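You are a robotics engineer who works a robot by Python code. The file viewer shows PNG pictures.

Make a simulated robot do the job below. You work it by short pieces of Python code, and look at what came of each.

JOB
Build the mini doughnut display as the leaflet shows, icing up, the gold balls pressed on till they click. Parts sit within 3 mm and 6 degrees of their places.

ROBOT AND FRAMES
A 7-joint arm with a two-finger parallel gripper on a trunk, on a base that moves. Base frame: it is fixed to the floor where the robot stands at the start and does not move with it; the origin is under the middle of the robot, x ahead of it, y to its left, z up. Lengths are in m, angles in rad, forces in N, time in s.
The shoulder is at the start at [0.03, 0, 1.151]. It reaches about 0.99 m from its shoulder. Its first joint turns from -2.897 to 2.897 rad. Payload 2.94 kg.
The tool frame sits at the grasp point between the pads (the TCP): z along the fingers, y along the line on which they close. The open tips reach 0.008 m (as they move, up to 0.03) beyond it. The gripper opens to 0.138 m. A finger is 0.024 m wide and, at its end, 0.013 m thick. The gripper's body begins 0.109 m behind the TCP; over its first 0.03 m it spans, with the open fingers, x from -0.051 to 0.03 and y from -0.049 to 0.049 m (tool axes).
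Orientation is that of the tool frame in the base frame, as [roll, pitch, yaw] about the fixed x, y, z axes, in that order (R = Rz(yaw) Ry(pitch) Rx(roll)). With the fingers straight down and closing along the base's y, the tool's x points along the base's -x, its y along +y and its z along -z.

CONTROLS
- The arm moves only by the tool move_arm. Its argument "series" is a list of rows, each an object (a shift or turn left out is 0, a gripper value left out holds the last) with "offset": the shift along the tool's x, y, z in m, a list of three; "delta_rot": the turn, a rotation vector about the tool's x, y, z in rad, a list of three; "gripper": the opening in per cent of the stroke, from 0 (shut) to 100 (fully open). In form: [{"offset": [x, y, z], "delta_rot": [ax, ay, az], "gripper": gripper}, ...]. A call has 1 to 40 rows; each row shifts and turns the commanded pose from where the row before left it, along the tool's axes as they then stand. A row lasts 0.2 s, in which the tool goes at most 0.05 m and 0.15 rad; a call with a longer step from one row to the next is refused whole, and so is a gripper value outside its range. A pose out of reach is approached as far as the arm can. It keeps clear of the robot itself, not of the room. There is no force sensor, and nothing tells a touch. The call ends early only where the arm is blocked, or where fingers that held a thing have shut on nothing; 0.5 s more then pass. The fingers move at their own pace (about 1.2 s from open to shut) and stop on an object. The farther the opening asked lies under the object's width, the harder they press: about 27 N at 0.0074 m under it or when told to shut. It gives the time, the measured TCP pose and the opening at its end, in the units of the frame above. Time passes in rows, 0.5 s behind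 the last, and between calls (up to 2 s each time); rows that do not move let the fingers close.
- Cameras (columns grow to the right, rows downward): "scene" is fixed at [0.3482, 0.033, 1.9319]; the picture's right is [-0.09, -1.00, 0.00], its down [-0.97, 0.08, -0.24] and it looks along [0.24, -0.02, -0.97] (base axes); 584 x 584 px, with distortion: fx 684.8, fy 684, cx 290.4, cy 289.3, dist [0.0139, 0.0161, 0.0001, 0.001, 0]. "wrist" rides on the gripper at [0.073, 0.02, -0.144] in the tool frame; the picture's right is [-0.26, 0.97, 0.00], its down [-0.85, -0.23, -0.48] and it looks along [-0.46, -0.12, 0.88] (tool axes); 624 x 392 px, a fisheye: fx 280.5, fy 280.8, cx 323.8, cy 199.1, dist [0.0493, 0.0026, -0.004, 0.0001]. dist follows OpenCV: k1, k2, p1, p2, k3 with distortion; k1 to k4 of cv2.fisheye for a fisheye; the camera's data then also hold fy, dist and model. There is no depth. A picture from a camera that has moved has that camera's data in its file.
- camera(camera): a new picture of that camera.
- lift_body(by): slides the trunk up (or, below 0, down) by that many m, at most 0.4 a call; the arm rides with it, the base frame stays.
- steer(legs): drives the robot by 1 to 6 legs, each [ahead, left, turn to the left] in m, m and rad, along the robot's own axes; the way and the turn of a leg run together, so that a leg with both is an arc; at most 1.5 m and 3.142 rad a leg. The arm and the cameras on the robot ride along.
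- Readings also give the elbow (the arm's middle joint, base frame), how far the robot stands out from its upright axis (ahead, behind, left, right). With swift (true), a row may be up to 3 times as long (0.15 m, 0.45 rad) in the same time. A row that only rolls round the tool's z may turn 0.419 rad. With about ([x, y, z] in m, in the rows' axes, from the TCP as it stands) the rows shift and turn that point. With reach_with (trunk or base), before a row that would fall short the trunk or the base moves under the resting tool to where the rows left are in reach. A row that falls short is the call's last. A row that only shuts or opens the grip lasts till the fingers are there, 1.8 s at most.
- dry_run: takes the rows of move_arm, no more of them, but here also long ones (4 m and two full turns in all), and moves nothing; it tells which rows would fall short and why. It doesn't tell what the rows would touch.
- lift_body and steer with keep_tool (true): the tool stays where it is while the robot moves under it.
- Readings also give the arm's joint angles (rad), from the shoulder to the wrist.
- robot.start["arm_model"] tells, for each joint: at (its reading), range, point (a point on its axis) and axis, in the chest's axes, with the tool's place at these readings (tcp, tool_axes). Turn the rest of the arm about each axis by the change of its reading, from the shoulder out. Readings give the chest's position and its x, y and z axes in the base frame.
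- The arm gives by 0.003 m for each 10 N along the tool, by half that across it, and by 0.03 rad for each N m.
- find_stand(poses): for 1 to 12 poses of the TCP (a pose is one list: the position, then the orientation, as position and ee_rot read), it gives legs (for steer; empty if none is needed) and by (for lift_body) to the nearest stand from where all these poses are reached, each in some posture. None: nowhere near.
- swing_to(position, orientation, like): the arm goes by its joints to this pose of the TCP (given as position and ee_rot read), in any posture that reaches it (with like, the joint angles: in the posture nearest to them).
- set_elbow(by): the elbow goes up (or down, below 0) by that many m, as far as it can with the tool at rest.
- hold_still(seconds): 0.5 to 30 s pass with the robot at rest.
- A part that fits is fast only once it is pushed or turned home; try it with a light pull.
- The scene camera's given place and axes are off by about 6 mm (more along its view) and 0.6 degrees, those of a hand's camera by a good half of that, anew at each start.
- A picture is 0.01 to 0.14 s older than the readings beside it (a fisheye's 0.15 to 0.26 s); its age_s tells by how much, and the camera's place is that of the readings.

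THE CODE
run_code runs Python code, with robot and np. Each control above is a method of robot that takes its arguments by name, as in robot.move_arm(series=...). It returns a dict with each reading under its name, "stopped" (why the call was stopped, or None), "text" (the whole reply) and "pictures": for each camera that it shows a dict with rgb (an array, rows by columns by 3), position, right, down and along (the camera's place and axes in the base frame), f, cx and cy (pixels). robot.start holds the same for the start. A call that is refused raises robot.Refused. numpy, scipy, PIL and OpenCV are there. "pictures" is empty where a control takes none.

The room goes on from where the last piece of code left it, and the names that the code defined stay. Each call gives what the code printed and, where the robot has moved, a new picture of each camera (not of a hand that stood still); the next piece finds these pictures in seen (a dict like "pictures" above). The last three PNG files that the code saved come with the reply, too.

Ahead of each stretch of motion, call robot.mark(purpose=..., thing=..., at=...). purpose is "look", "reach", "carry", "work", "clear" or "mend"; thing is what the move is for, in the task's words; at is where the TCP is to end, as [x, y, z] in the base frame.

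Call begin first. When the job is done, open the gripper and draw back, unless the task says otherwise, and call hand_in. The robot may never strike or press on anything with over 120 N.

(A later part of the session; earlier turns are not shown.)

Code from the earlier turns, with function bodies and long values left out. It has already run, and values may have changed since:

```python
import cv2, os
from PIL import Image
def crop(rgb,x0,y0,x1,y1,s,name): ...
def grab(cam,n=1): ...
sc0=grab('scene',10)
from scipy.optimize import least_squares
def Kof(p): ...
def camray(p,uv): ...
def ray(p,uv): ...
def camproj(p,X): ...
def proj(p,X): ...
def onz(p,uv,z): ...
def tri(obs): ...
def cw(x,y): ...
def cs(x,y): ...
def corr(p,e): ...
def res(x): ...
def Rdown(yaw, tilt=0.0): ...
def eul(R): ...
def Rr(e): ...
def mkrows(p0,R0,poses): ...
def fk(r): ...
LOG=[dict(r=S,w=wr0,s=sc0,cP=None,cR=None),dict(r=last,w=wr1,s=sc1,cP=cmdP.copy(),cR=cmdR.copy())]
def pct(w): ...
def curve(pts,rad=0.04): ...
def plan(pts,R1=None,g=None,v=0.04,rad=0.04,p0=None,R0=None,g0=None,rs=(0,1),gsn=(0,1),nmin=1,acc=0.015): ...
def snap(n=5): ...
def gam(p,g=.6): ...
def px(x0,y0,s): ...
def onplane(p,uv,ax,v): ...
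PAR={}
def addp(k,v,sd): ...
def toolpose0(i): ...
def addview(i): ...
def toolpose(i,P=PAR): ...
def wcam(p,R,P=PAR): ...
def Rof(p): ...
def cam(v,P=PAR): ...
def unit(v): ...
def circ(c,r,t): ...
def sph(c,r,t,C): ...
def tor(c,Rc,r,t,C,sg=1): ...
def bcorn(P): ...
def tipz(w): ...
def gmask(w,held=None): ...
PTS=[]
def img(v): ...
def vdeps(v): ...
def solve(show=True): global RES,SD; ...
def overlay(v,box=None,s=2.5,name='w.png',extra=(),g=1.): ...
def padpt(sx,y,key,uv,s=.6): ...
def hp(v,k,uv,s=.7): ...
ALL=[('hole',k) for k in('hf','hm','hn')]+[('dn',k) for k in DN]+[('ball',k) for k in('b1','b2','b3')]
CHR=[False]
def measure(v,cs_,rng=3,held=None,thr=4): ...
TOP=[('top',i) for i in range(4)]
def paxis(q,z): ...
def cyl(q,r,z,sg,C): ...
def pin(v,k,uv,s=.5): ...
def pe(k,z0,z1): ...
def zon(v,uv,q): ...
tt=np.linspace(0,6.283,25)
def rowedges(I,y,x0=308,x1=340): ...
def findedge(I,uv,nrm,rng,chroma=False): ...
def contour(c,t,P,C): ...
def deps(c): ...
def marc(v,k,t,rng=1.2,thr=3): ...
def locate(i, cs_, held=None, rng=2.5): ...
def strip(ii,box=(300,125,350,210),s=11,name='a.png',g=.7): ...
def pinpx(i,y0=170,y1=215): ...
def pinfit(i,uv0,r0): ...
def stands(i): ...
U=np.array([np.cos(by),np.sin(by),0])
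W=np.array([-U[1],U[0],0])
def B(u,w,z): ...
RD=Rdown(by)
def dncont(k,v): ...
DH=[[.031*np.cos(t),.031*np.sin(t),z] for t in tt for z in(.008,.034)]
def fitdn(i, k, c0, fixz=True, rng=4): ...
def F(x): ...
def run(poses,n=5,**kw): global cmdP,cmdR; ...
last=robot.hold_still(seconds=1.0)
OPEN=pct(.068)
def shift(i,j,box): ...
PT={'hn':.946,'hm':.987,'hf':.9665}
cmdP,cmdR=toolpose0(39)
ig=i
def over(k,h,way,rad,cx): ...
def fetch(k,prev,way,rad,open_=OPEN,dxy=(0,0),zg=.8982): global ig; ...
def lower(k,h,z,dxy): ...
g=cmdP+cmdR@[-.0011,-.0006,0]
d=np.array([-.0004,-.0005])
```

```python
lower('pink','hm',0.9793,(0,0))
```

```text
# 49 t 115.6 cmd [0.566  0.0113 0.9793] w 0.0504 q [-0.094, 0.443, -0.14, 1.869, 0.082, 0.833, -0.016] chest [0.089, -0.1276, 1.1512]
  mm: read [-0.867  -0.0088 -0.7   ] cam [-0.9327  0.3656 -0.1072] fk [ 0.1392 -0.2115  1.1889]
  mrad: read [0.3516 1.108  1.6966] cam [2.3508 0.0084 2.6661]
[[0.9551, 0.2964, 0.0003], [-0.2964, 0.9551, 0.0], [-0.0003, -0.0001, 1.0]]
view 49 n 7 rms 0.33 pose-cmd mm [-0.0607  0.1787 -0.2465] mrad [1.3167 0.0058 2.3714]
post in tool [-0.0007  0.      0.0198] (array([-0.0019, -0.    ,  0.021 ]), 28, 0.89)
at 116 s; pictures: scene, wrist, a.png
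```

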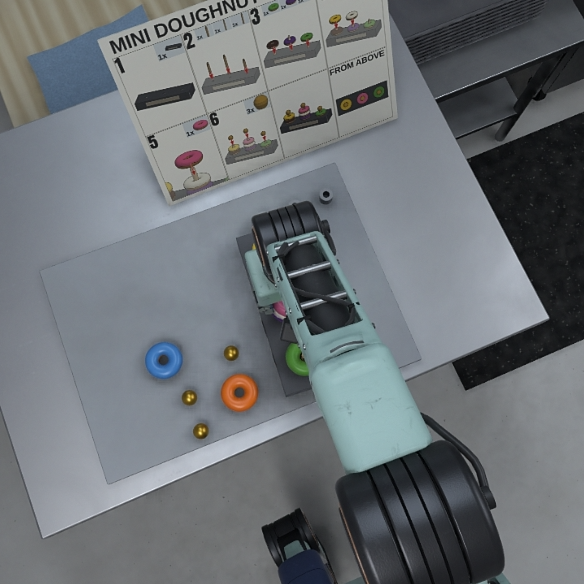

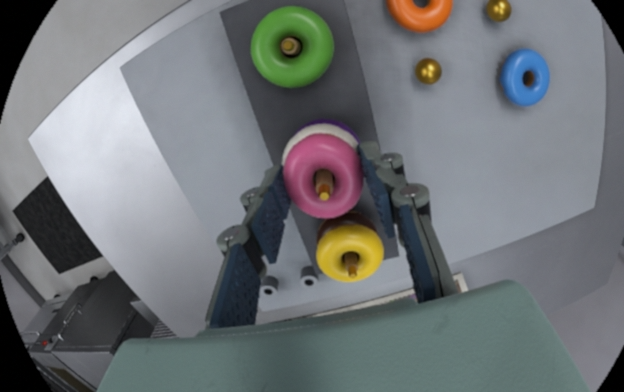

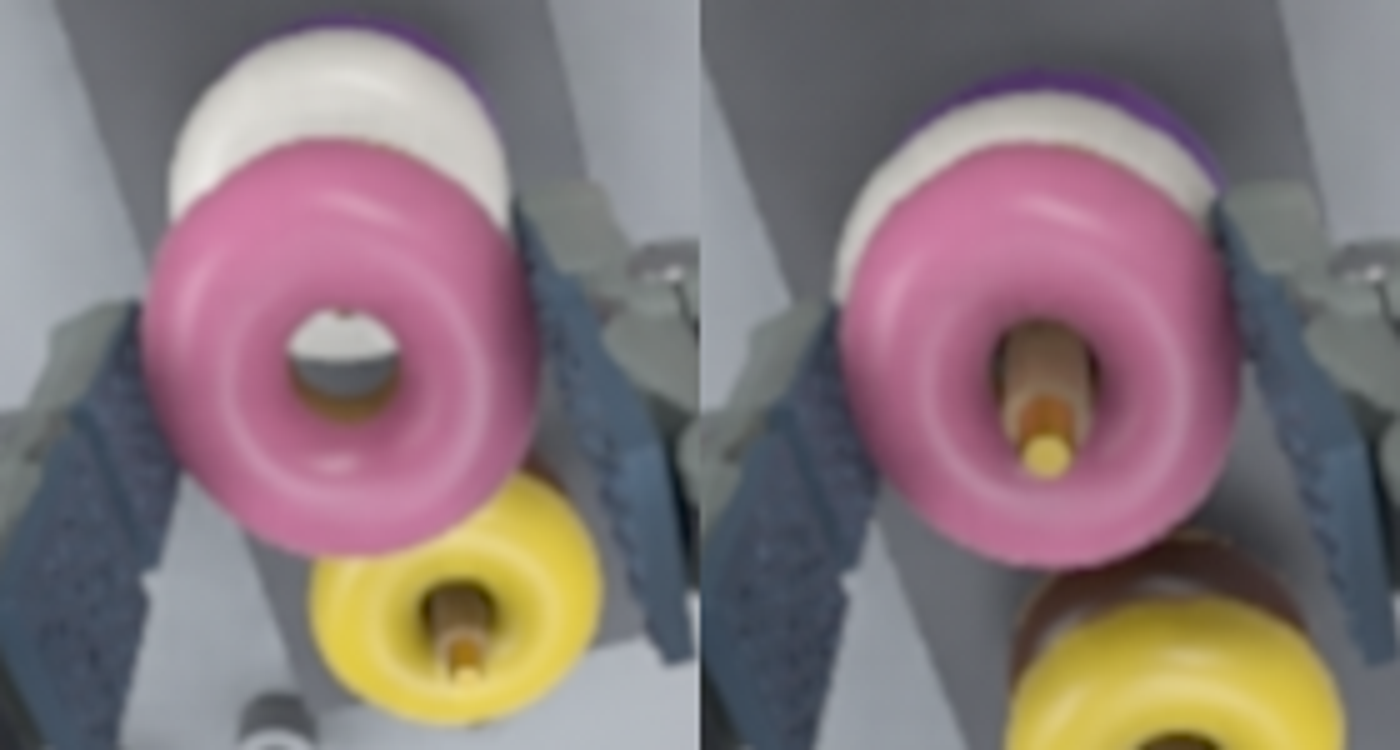

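```python
robot.mark(purpose='clear',thing='pink doughnut',at=list(cmdP))
run([(cmdP,cmdR,OPEN)],n=0)
ZB=0.902;BO=pct(.036)
g=np.r_[PAR['b1']+[0,-.0002],ZB]
robot.mark(purpose='reach',thing='gold ball',at=list(g))
ps=plan([[cmdP[0],cmdP[1],1.043],[g[0],g[1],1.02],g],RD,BO,v=0.03,acc=0.007,rad=[.018,.035],gsn=(.33,1))
print(np.array([[(q[0]-B(0,0,0))@a for a in(U,W,[0,0,1])]+[q[2] or 0] for q in ps]))
r=run(ps);print(r['chest axes'])
def fitball(i,c0,rad,fix='z',rng=3,mask=True):
    C=cam('t');t=np.linspace(0,2*np.pi,49)[:-1];x=np.r_[c0,rad];w=LOG[i]['r']['gripper_width']
    f=lambda x,t:proj(C,sph(x[:3],x[3],t,C['position']))
    for it in range(3):
        uv=f(x,t);n=unit(uv-uv.mean(0));CHR[0]=True;s,g_=findedge(img(i),uv,n,rng if it==0 else 1.8);CHR[0]=False
        ok=g_>2.5
        if mask: ok&=np.abs(sph(x[:3],x[3],t,C['position'])[:,1])<w/2-.002
        q=(uv+n*s[:,None])[ok]
        o=least_squares(lambda y:np.r_[((f(y,t[ok])-q)*n[ok]).sum(1),1e5*((y[2]-c0[2]) if fix=='z' else y[3]-rad)],x,loss='soft_l1',f_scale=.3,x_scale=1e-3);x=o.x
    return x*1e3,int(ok.sum()),round(float(np.std(o.fun)),2)
i=len(LOG)-1;p,R=locate(i,ALL+TOP[2:]+[('bot',3)]);c0=R.T@(np.r_[PAR['b1'],PAR['bl'][0]]-p);print(c0*1e3,fitball(i,c0,.011))
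overlay(i,g=.7)
overlay(i,(265,125,385,215),10,'a.png',g=.6,extra=[p+R@[0,0,c0[2]]])
```

```text
t 116.1 cmd [0.566  0.0113 0.9793] read-cmd [0.133  0.9912 0.    ] w 0.0683
[[-0.0007 -0.0002  0.9838  0.    ]
 [-0.0007 -0.0002  0.9947  0.    ]
 [-0.0007 -0.0002  1.012   0.    ]
 [-0.0015  0.002   1.0353  0.    ]
 [-0.0104  0.0262  1.0373  0.    ]
 [-0.0196  0.0515  1.0318 26.087 ]
 [-0.0289  0.0767  1.0261 26.087 ]
 [-0.0368  0.0982  1.0119 26.087 ]
 [-0.0395  0.1055  0.986  26.087 ]
 [-0.0395  0.1055  0.9585 26.087 ]
 [-0.0395  0.1055  0.9347 26.087 ]
 [-0.0395  0.1055  0.9174 26.087 ]
 [-0.0395  0.1055  0.9065 26.087 ]
 [-0.0395  0.1055  0.902  26.087 ]]
# 50 t 119.4 cmd [0.5044 0.1056 0.902 ] w 0.0366 q [-0.305, 0.552, -0.096, 1.981, 0.087, 0.609, 0.223] chest [0.0893, -0.1276, 1.1512]
  mm: read [ 0.7351  0.1959 -1.1   ] cam [-0.3619  0.2241 -1.8045] fk [ 0.1723  0.247  -0.8751]
  mrad: read [ 0.3258 -4.0305  1.6957] cam [ 2.0404 -3.9699  1.3222]
[[0.9551, 0.2964, 0.0], [-0.2964, 0.9551, 0.0], [0.0, 0.0, 1.0]]
view 50 n 7 rms 0.59 pose-cmd mm [ 0.2243  0.524  -2.4895] mrad [ 1.867  -3.8536  2.7361]
[ 0.3862 -0.2858 22.5139] (array([ 0.3686,  0.0366, 22.5139, 11.0526]), 48, 0.29)
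at 119 s; pictures: scene, wrist, w.png, a.png
```

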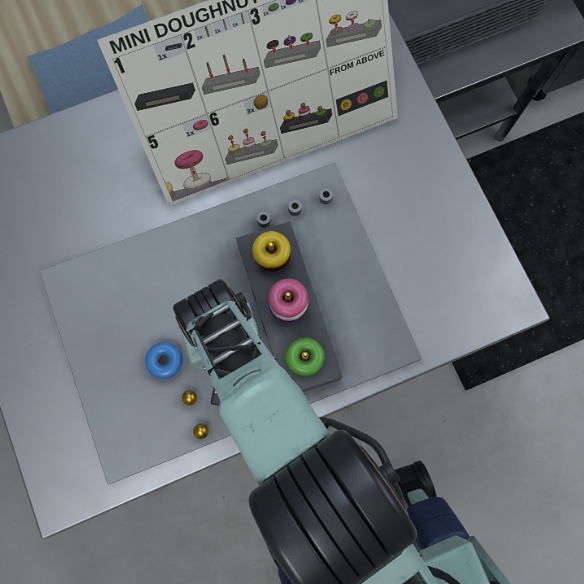

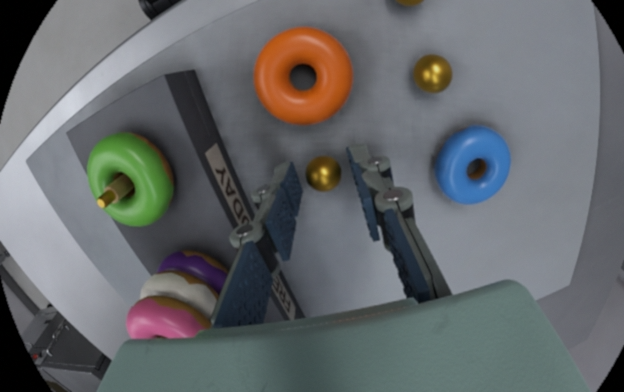

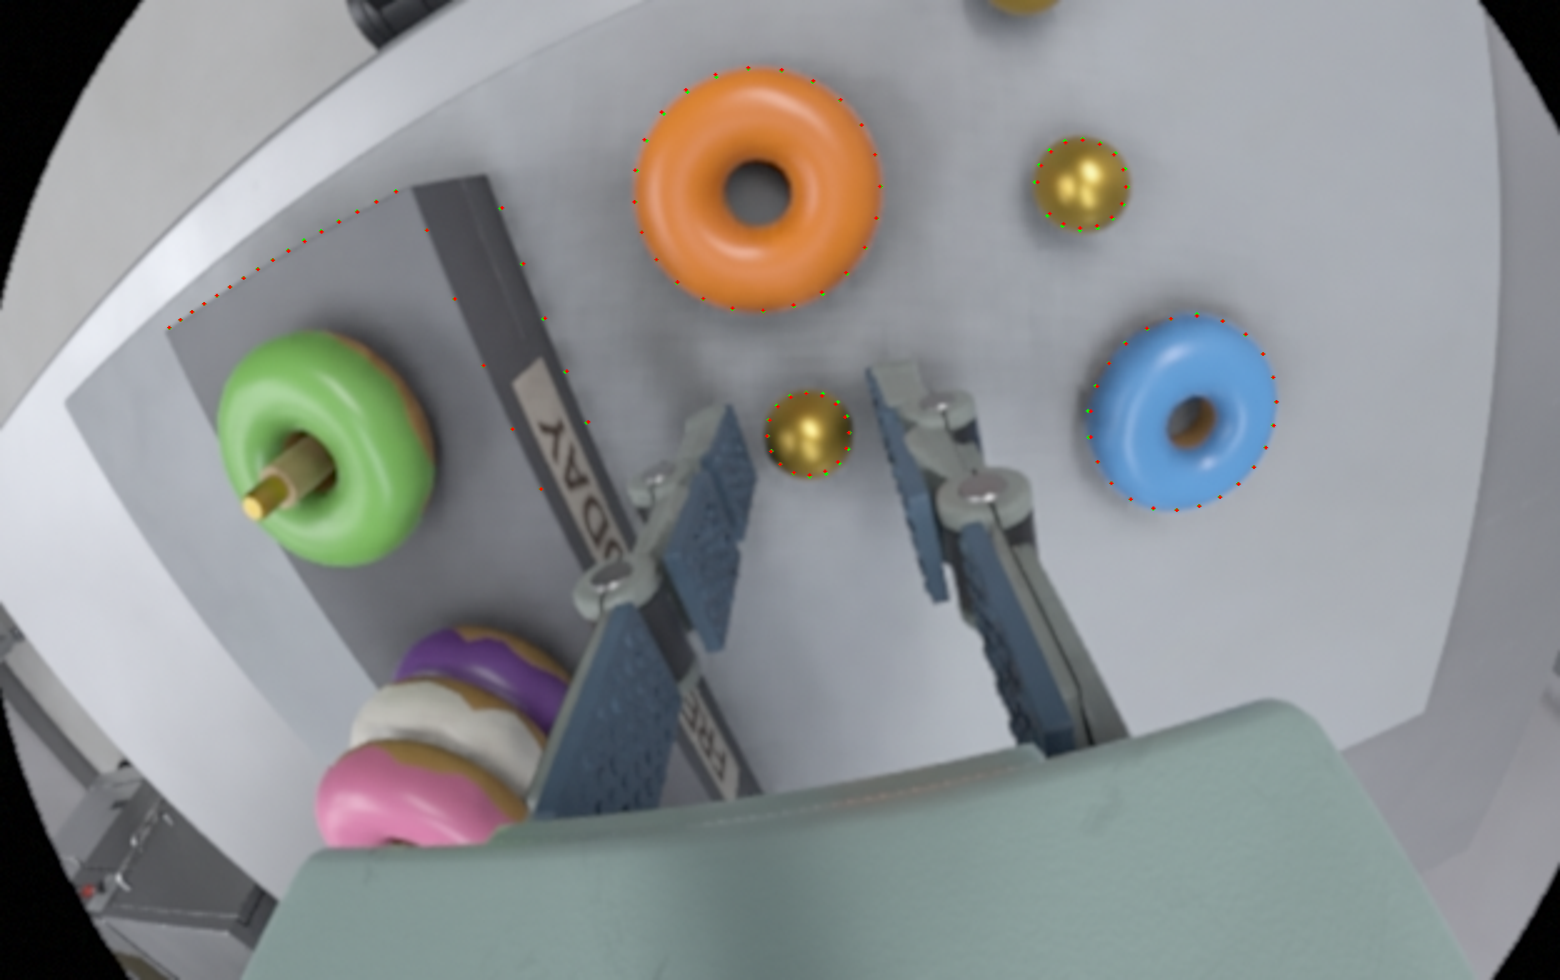

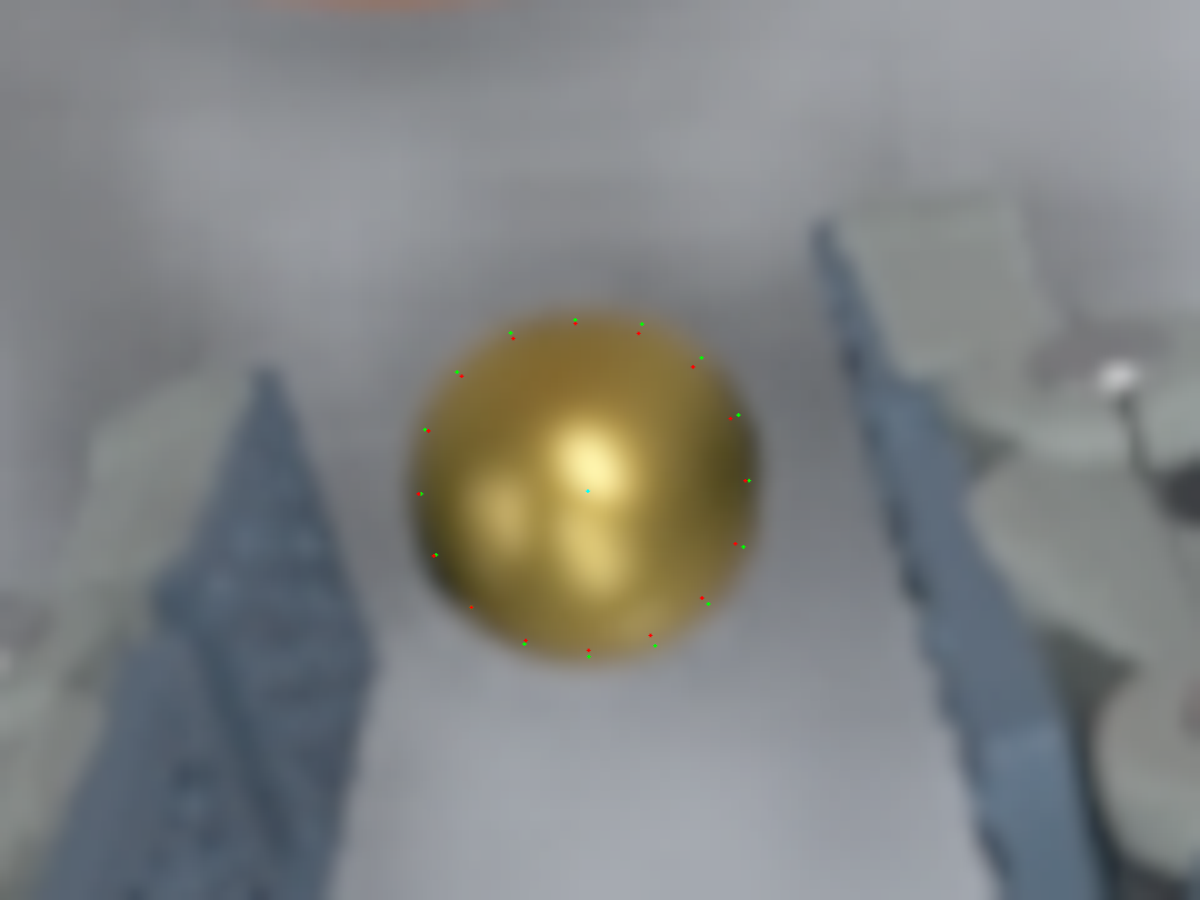

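```python
import time
t0=time.time()
tiles=[];info=[]
for v in(13,15,17,22,25,28,31,32,33,36,37,38,43,44,45,46,48,49,50):
    for h in('hn','hm','hf'):
        if (h=='hn' and v<21) or (h=='hf' and v<17): continue
        uv=proj(cam(v),np.r_[PAR[h],PT[h]])[0];x0,y0=int(round(uv[0]))-12,int(round(uv[1]))-12
        if x0<0 or y0<0 or x0>599 or y0>290: continue
        T=np.array(Image.fromarray(gam(LOG[v]['w'],.8)[y0:y0+25,x0:x0+25]).resize((200,200),Image.BICUBIC))
        for q in proj(cam(v),circ(np.r_[PAR[h],PT[h]],.003,tt[::2])): cv2.circle(T,(int((q[0]-x0+.5)*8),int((q[1]-y0+.5)*8)),1,(0,0,255),-1)
        cv2.putText(T,'%d %s'%(v,h),(3,16),0,.55,(255,0,0),2);tiles.append(T)
while len(tiles)%7: tiles.append(tiles[0]*0)
Image.fromarray(np.vstack([np.hstack(tiles[k:k+7]) for k in range(0,len(tiles),7)])).save('a.png')
```

```text
at 119 s; pictures: a.png
```

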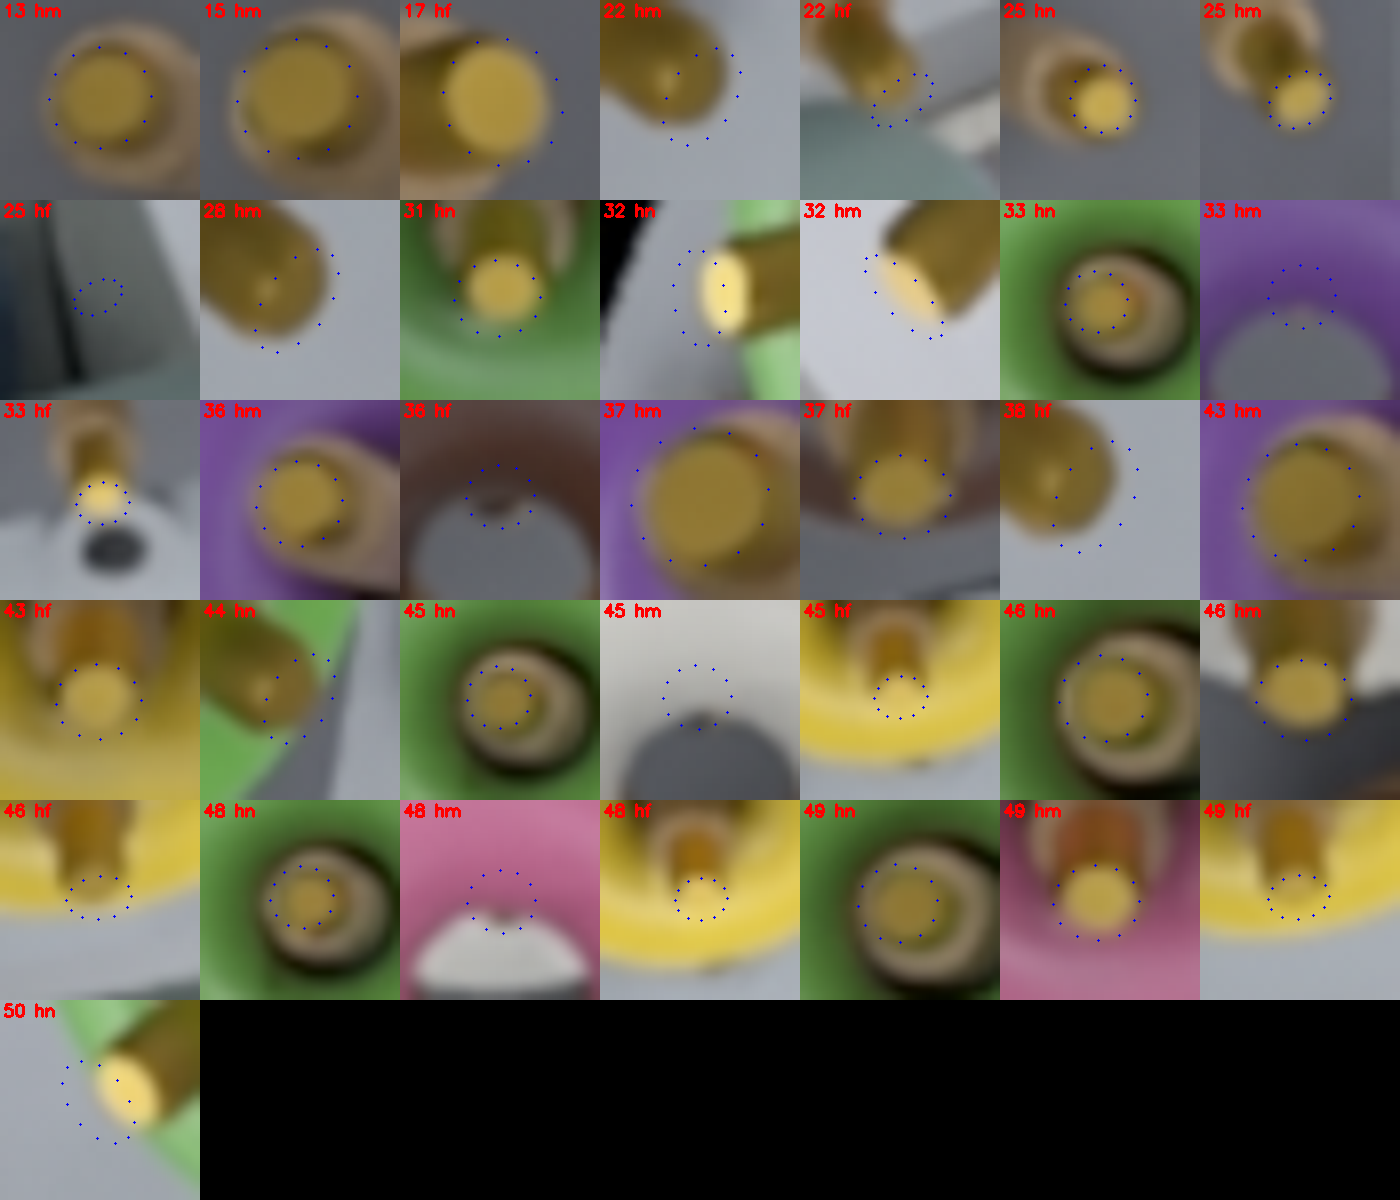

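```python
obs={(13,'hm'):(105,96),(15,'hm'):(101,92),(17,'hf'):(96,100),(25,'hn'):(106,105),(25,'hm'):(101,101),(31,'hn'):(103,89),(32,'hn'):(125,91),(32,'hm'):(113,89),(33,'hn'):(103,103),
(33,'hf'):(102,98),(36,'hm'):(101,99),(37,'hm'):(107,99),(37,'hf'):(100,91),(43,'hm'):(105,96),(43,'hf'):(97,98),(45,'hn'):(103,101),(46,'hn'):(113,103),(46,'hm'):(104,93),(48,'hn'):(108,101),(49,'hn'):(104,103),(49,'hm'):(100,99),(50,'hn'):(129,91)}
for h in PT: addp('p'+h,[*PAR[h],PT[h]-.001],.003)
for (v,h),(a_,b_) in obs.items():
    uv=proj(cam(v),np.r_[PAR[h],PT[h]])[0];x0,y0=int(round(uv[0]))-12,int(round(uv[1]))-12
    PTS.append((v,(lambda P,h=h:P['p'+h]),np.array([x0+a_/8-.5,y0+b_/8-.5]),.3,['p'+h]))
t0=time.time()
solve(['ew','zt','zm','dn','bl','hn','phn','hm','phm','hf','phf','b1','b2','b3','tip32','base']);print(time.time()-t0)
print(np.round([np.r_[v,PAR['v%d'%v]*1e3] for v in(22,23,26,31,32,33,35,38,43,44,47,49,50)],1))
print(np.round(np.array(RES[-len(obs):])*.3,1).tolist())
p,R=toolpose(50);c0=R.T@(np.r_[PAR['b1'],PAR['bl'][0]]-p);print(c0*1e3,fitball(50,c0,.011))
```

```text
rms 0.3844622615843746 it 2
ew [ 0.0005  0.0032 -0.0006 -0.0038 -0.0011  0.0069] +- [0.2 0.3 0.6 0.6 0.6 0.7]
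zt [0.9063] +- [0.6]
zm [0.8665] +- [0.7]
dn [0.8781 0.0171 0.0113] +- [0.6 0.3 0.3]
bl [0.8771 0.0108] +- [0.6 0.1]
hn [ 0.4838 -0.0074] +- [0.3 0.2]
phn [ 0.484  -0.0071  0.9441] +- [0.3 0.2 0.6]
hm [0.5666 0.0118] +- [0.3 0.2]
phm [0.5664 0.0118 0.9864] +- [0.3 0.2 0.6]
hf [0.6493 0.031 ] +- [0.3 0.2]
phf [0.6492 0.0308 0.9658] +- [0.3 0.2 0.7]
b1 [0.5045 0.1058] +- [0.3 0.2]
b2 [0.4408 0.1741] +- [0.3 0.3]
b3 [0.3891 0.1591] +- [0.3 0.3]
tip32 [0.0286] +- [0.8]
base [0.5667 0.0119 0.2284 0.1299 0.045 ] +- [0.3 0.2 0.8 0.1 0. ]
2.3304338455200195
[[22.   0.8 -0.1  2.5  0.8  0.3  0.5]
 [23.  -0.5 -0.8 -0.8 -0.3 -0.3  0.6]
 [26.  -0.5 -1.1  1.2 -0.1  0.1  0.9]
 [31.  -0.1  0.2 -0.6 -0.2  0.1  0.2]
 [32.  -0.5  0.3 -1.  -0.3 -0.6 -0.1]
 [33.   0.9 -0.4  1.4  0.6  0.   0.3]
 [35.   1.4  0.7 -0.2  0.4  0.1  0.6]
 [38.  -0.1 -0.5 -0.2  0.  -0.   0. ]
 [43.  -0.1  0.9 -0.8  0.3  0.1 -0.1]
 [44.  -0.1 -0.3 -0.8 -0.6  0.   0.3]
 [47.  -0.6 -0.2 -0.  -0.1  0.1 -0.3]
 [49.   1.   0.1 -0.1  0.1 -0.4 -0.1]
 [50.   0.   0.3 -0.6  0.4 -0.2  0.9]]
[[-0.0, 0.0], [0.0, 0.1], [-0.0, -0.0], [-0.3, -0.3], [0.1, -0.1], [0.0, 0.1], [0.1, 0.2], [-0.1, -0.1], [0.0, 0.2], [-0.1, 0.1], [0.1, 0.0], [-0.0, -0.1], [0.1, 0.1], [-0.0, 0.1], [-0.0, -0.2], [0.2, -0.0], [0.0, -0.2], [0.2, 0.1], [0.1, -0.0], [0.3, 0.3], [-0.1, -0.1], [-0.5, -0.2]]
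[ 0.2643 -0.1784 22.798 ] (array([ 0.225 , -0.0124, 22.798 , 11.0736]), 48, 0.3)
at 119 s; pictures: none, as the robot has not moved
```

```python
BH=[[a,b,z] for a in(-.013,.013) for b in(-.013,.013) for z in(.012,.034)]
def ballover(k,h,way,rad,cz,oxy=(0,0)):
    global ig,cb
    robot.mark(purpose='reach',thing='gold ball',at=list(cmdP))
    r=run([(cmdP,cmdR,0),(cmdP,cmdR,None)]);print(r['chest axes'])
    ALL.remove(('ball',k));ig=len(LOG)-1;fb=fitball(ig,[0,0,cz],.011);print('gripped',fb);cb=fb[0][:3]/1e3
    assert .017<r['gripper_width']<.027
    hx,hy=PAR['p'+h][:2]-(RD@cb)[:2]+oxy;z=PAR['p'+h][2]+cz+.015
    robot.mark(purpose='carry',thing='gold ball',at=[hx,hy,z])
    r=run(plan(way+[[hx,hy,z+.018],[hx,hy,z]],RD,v=0.022,acc=0.005,rad=rad+[.012]))
    ballcheck(h)
def ballcheck(h):
    i=len(LOG)-1;p,R=locate(i,ALL+TOP,BH);print('pin in tool',R.T@(PAR['p'+h]-p)*1e3,'ball',fitball(i,cb,.011),'z',p[2].round(4),last['chest axes'][0][2])
    strip([i-1,i],(275,115,375,215),7)
ballover('b1','hn',[[cmdP[0],cmdP[1],.965],B(-.06,.06,1.0)],[.025,.025],.0228,oxy=(.0002,-.0002))
```

```text
# 51 t 120.3 cmd [0.5044 0.1056 0.902 ] w 0.0234 q [-0.305, 0.552, -0.096, 1.981, 0.087, 0.609, 0.223] chest [0.0893, -0.1275, 1.1512]
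  mm: read [ 0.7351  0.1959 -1.2   ] cam [-0.2619  0.2241 -1.9045] fk [ 0.1723  0.347  -0.8751]
  mrad: read [ 0.3258 -4.0305  1.6957] cam [ 2.0404 -3.9699  1.3222]
[[0.9551, 0.2964, 0.0], [-0.2964, 0.9551, 0.0], [0.0, 0.0, 1.0]]
gripped (array([-0.0149, -0.2378, 22.8   , 11.1951]), 32, 0.23)
# 52 t 123.2 cmd [ 0.4841 -0.0071  0.9819] w 0.0234 q [-0.147, 0.257, -0.169, 2.162, 0.065, 0.724, 0.007] chest [0.0894, -0.1276, 1.1512]
  mm: read [-1.5043 -1.1312 -2.0443] cam [-0.2117 -1.3452 -2.8666] fk [-0.352  -0.1581 -1.9247]
  mrad: read [-0.1258 -2.0822  1.6963] cam [ 2.1822 -1.1074  1.8176]
view 52 n 7 rms 0.43 pose-cmd mm [-0.9274 -0.2809 -0.8415] mrad [ 2.2527 -1.2688  1.0509]
pin in tool [-0.7675 -0.0043 36.96  ] ball (array([-0.2352, -0.695 , 22.8   , 11.4541]), 30, 0.58) z 0.9811 -0.0001
at 123 s; pictures: scene, wrist, a.png
```

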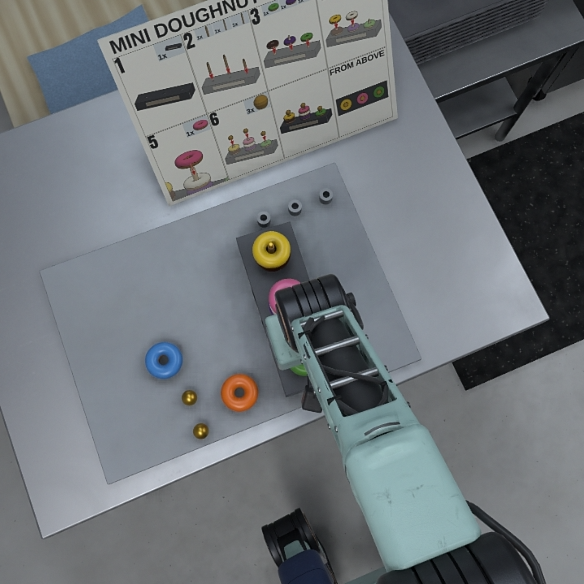

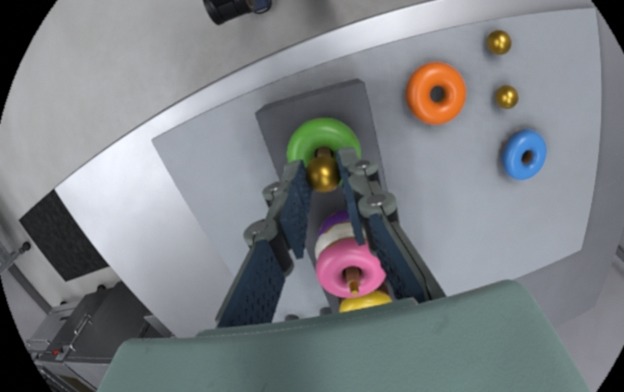

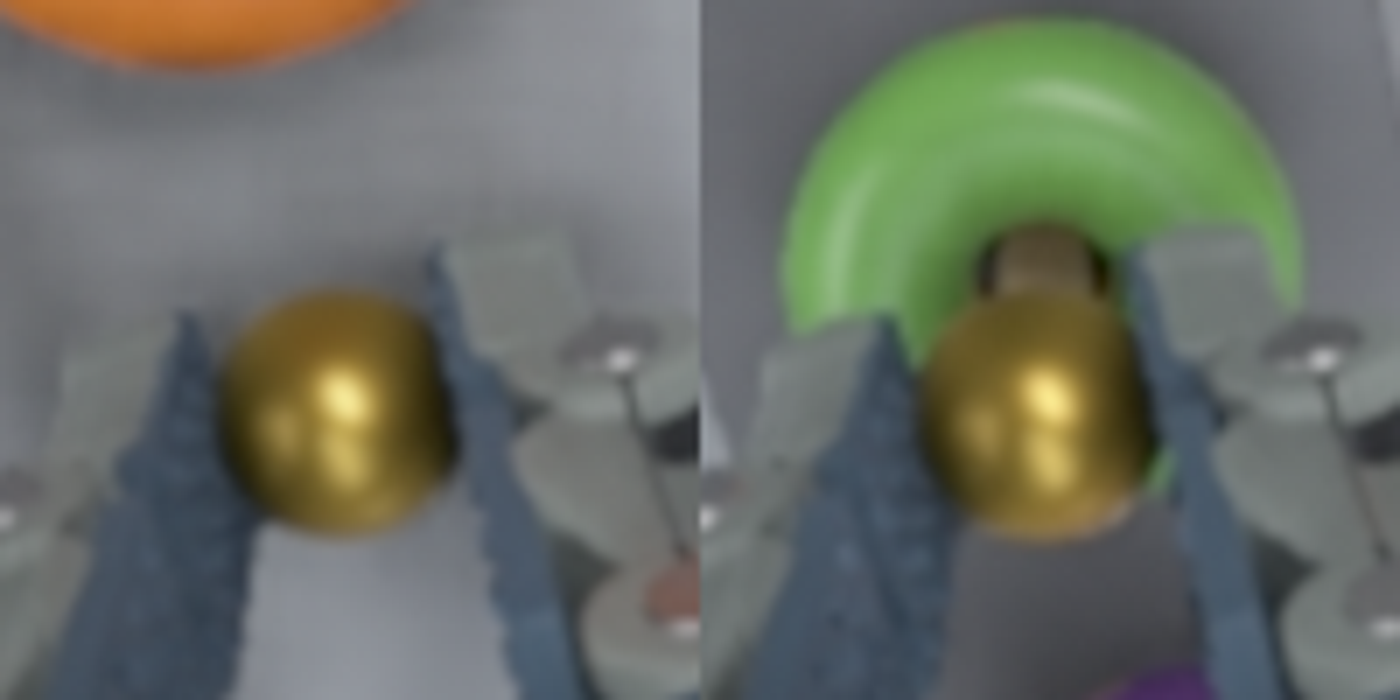

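```python
g=cmdP+cmdR@[-.0004,.0001,.008]
robot.mark(purpose='carry',thing='gold ball',at=list(g))
r=run(plan([g+[0,0,.006],g],v=.003,acc=.004,rad=.0005));ballcheck('hn')
```

```text
# 53 t 124.3 cmd [ 0.4845 -0.0069  0.9739] w 0.0234 q [-0.143, 0.271, -0.168, 2.166, 0.07, 0.707, 0.002] chest [0.0892, -0.1276, 1.1512]
  mm: read [ 0.1284 -0.2186 -0.6443] cam [-0.4641 -0.9577 -0.4056] fk [-0.432  -1.1511 -0.1611]
  mrad: read [ 0.3258 -4.0305  1.6957] cam [ 2.218  -1.9135  1.4185]
view 53 n 7 rms 0.37 pose-cmd mm [-0.2785 -0.4756 -1.2145] mrad [ 1.0502 -3.1286  0.8872]
pin in tool [ 0.2502  0.2938 28.5849] ball (array([-0.2356, -0.8143, 22.8   , 11.5864]), 26, 0.55) z 0.9727 0.0001
at 124 s; pictures: scene, wrist, a.png
```

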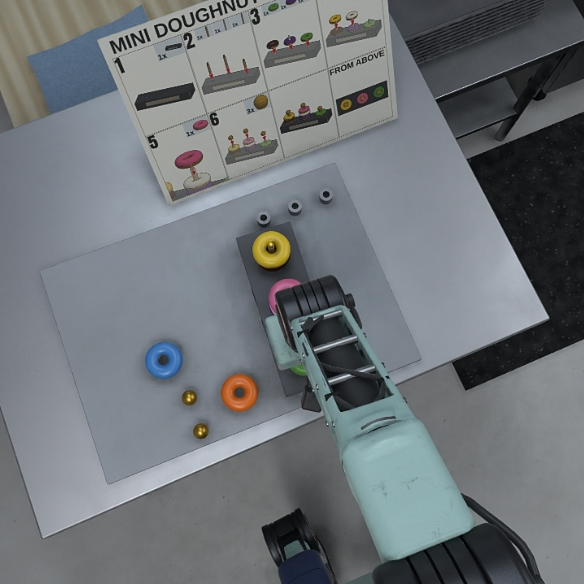

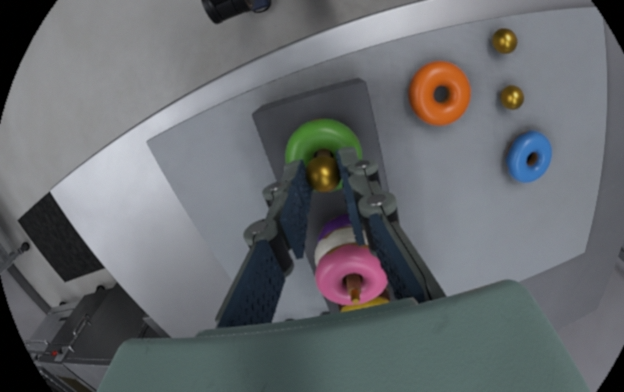

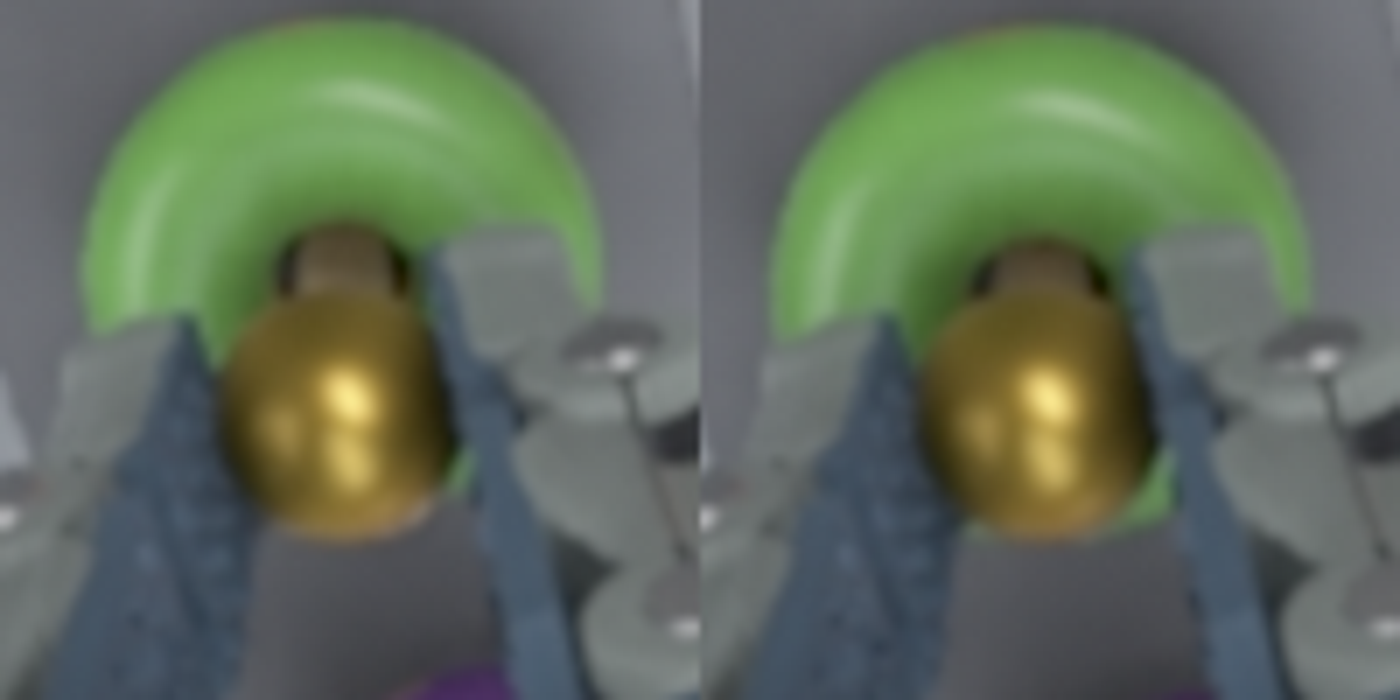

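```python
def press(h,zp,zl):
    g=cmdP.copy();g[2]=zp
    robot.mark(purpose='work',thing='gold ball',at=list(g))
    r=run(plan([g],v=.005,acc=.005));ballcheck(h)
    g=cmdP.copy();g[2]=zl
    robot.mark(purpose='work',thing='gold ball',at=list(g))
    r=run(plan([g],v=.006,acc=.008));ballcheck(h)
press('hn',0.9615,0.971)
```

```text
# 54 t 125.5 cmd [ 0.4845 -0.0069  0.9615] w 0.0234 q [-0.141, 0.288, -0.164, 2.169, 0.075, 0.682, -0.002] chest [0.0898, -0.1275, 1.1519]
  mm: read [1.2284 0.3814 5.5   ] cam [0.2313 0.9901 4.4484] fk [2.2087 0.4587 6.1232]
  mrad: read [ 4.5495 -8.1868 -0.2915] cam [ 4.526  -6.0541  1.627 ]
view 54 n 7 rms 0.31 pose-cmd mm [0.8688 0.2977 4.8664] mrad [ 4.4237 -7.1514  0.8901]
pin in tool [ 1.6256 -0.2512 22.2093] ball (array([-0.3391, -0.8359, 22.8   , 11.926 ]), 28, 0.73) z 0.9664 0.001
# 55 t 126.3 cmd [ 0.4845 -0.0069  0.971 ] w 0.0234 q [-0.143, 0.278, -0.166, 2.168, 0.07, 0.698, 0.002] chest [0.0891, -0.1268, 1.1506]
  mm: read [-1.3716 -1.1186 -0.7   ] cam [ 0.1624  0.1715 -2.5969] fk [-0.5385  0.1503 -1.0368]
  mrad: read [ 2.2289 -2.5629  1.6992] cam [ 2.3683 -2.7659  2.8368]
view 55 n 7 rms 0.54 pose-cmd mm [ 0.086  -0.1885 -3.6789] mrad [ 1.8167 -3.3373  0.8496]
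pin in tool [ 0.661   0.082  23.1747] ball (array([-1.0825, -0.7941, 22.8   , 11.7407]), 26, 0.57) z 0.9673 0.0
at 126 s; pictures: scene, wrist, a.png
```

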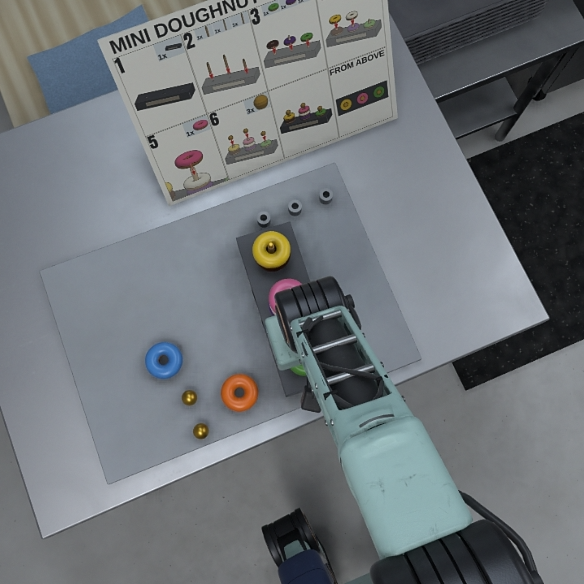

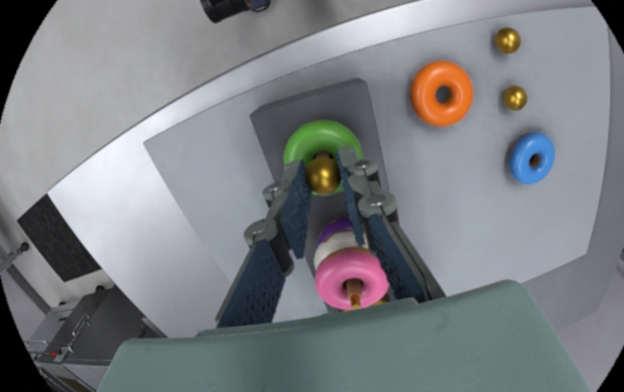

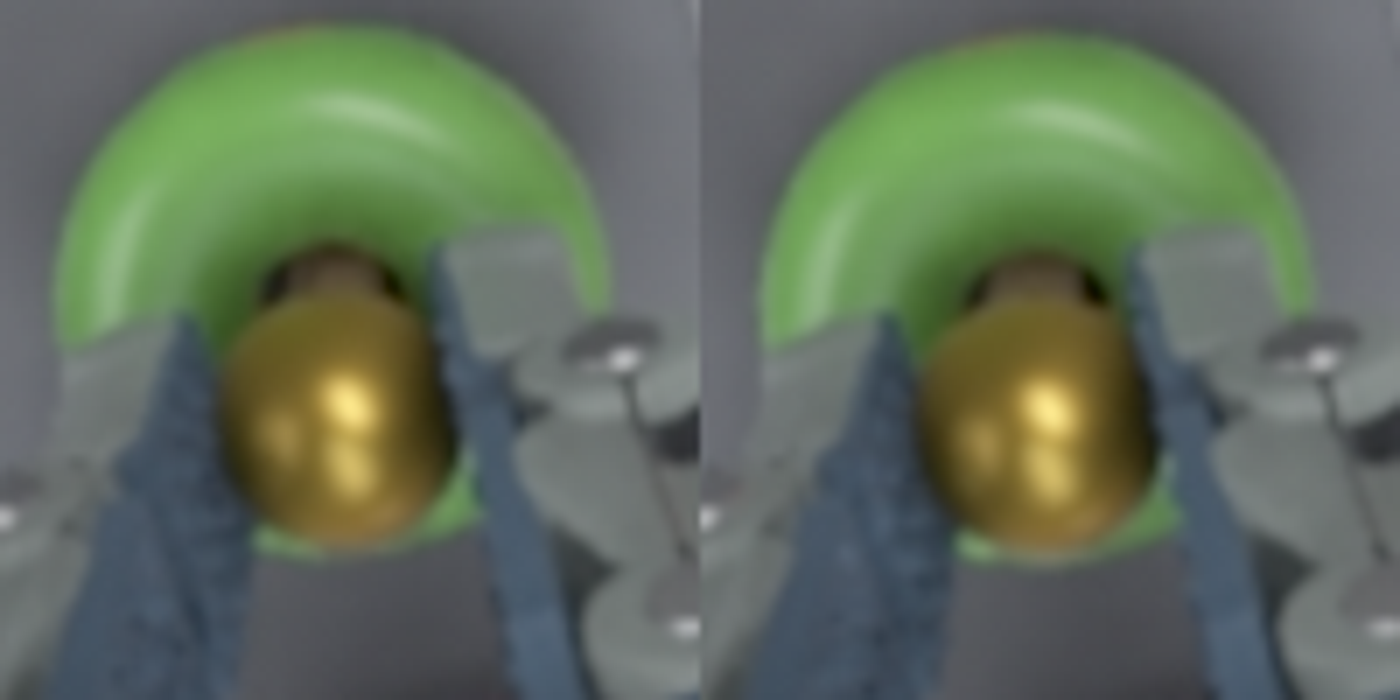

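```python
last=robot.hold_still(seconds=.5);snap();ballcheck('hn');print(last['text'])
strip([53,54,len(LOG)-1],(275,115,375,215),5)
```

```text
# 56 t 126.8 cmd [ 0.4845 -0.0069  0.971 ] w 0.0234 q [-0.141, 0.278, -0.166, 2.168, 0.072, 0.698, 0.002] chest [0.0891, -0.1268, 1.1508]
  mm: read [-1.2716 -1.2186 -0.6   ] cam [ 0.2373  0.118  -2.5109] fk [-0.3957 -0.2418 -0.8366]
  mrad: read [ 2.2289 -2.5629  1.6992] cam [ 2.7004 -2.5923  2.8201]
view 56 n 7 rms 0.35 pose-cmd mm [-0.0127 -0.2428 -1.963 ] mrad [ 2.4706 -2.8991  0.9608]
pin in tool [ 0.552   0.0926 24.8912] ball (array([-1.3119, -0.9626, 22.8   , 11.6882]), 27, 0.55) z 0.969 0.0
time: 126.8
position: [0.4832, -0.0081, 0.9704]
ee_rot: [3.14, 0.003, -2.913]
gripper_width: 0.0234
joint angles: [-0.141, 0.278, -0.166, 2.168, 0.072, 0.698, 0.002]
elbow: [0.2395, -0.0656, 1.4876]
trunk travel left (down, up): [-0.371, 0.083]
robot x, y, heading: [0.0911, -0.1261, 0.297]
stands out: [0.465, 0.283, 0.283, 0.283]
chest position: [0.0891, -0.1268, 1.1508]
chest axes: [[0.9551, 0.2964, 0.0], [-0.2964, 0.9551, 0.0], [0.0, 0.0, 1.0]]
at 127 s; pictures: scene, wrist, a.png
```

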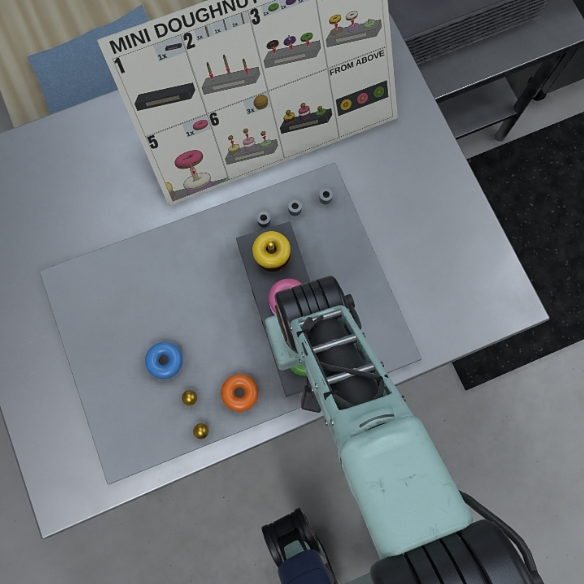

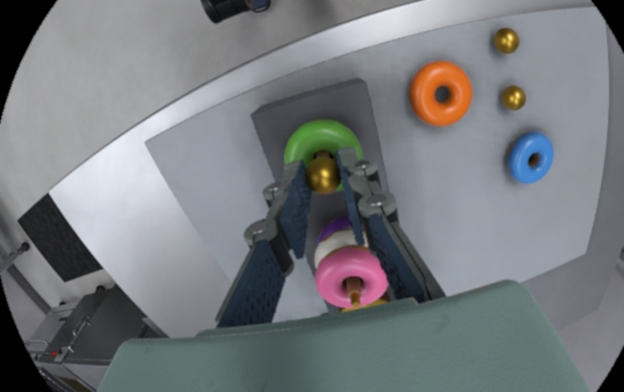

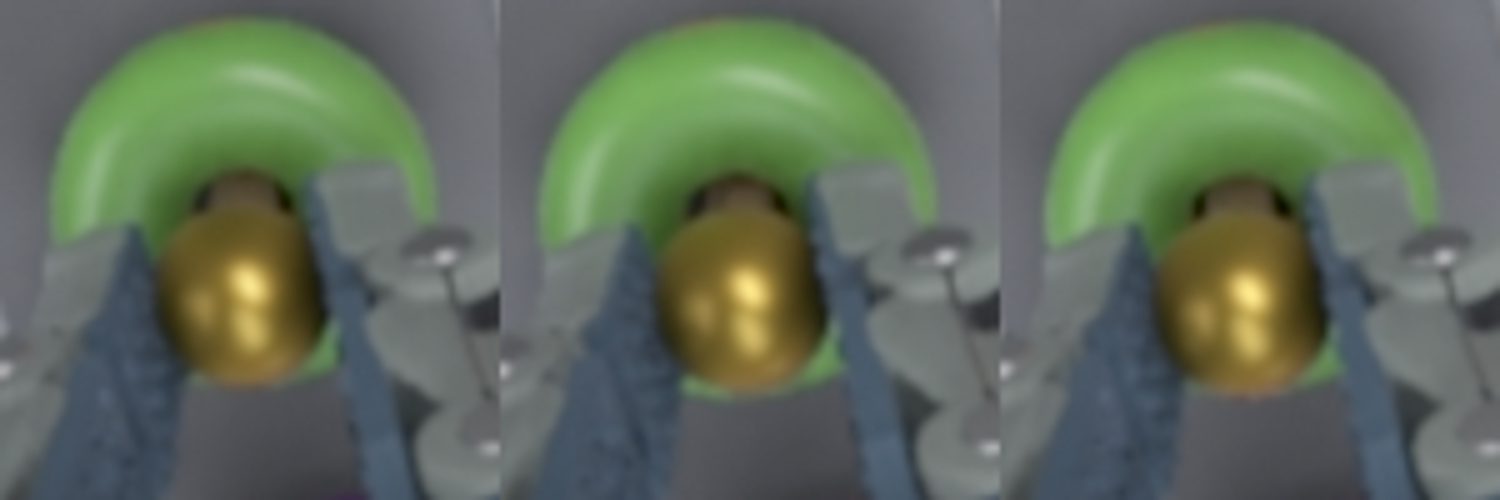

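```python
f=px(0,0,5);f7=px(420,60,7)
print('shoulders',zon(32,f(215,372),np.r_[PAR['phn'][:2],0,0]),zon(32,f(294,1309),np.r_[PAR['phm'][:2],0,0]),zon(38,f7(953,738),np.r_[PAR['phf'][:2],0,0]))
def hl(i):
    I=img(i)[165:180,318:332].mean(-1);m=np.clip(I-I.max()*.8,0,None);yy,xx=np.mgrid[165:180,318:332];return np.array([(m*xx).sum(),(m*yy).sum()])/m.sum()
u0=proj(cam('t'),cb)[0]
for i in(50,51,52,53,54,55,56):
    uv=u0+hl(i)-hl(52);print(i,hl(i)-hl(52),zon(i,uv,np.r_[PAR['phn'][:2],0,0]) if i>52 else '')
crop(gam(LOG[50]['w'],.7),80,160,150,225,14,'a.png')
crop(sc0['rgb'],275,95,340,140,18,'base.png')
A=np.rot90(gam(LOG[2]['w'],.8)[265:320,295:375],2);Image.fromarray(A.copy()).resize((1200,825),Image.BICUBIC).save('w.png')
```

```text
shoulders (np.float64(0.9338), np.float64(0.36)) (np.float64(0.9772), np.float64(0.36)) (np.float64(0.9566), np.float64(0.31))
50 [-0.705 -0.287] 
51 [-0.6736  0.0837] 
52 [0. 0.] 
53 [-0.0105  0.004 ] (np.float64(0.9508), np.float64(0.7))
54 [0.0101 0.9501] (np.float64(0.9486), np.float64(0.71))
55 [-0.025   1.7118] (np.float64(0.9489), np.float64(0.22))
56 [-0.0163  1.6703] (np.float64(0.9503), np.float64(0.29))
at 127 s; pictures: a.png, base.png, w.png
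```

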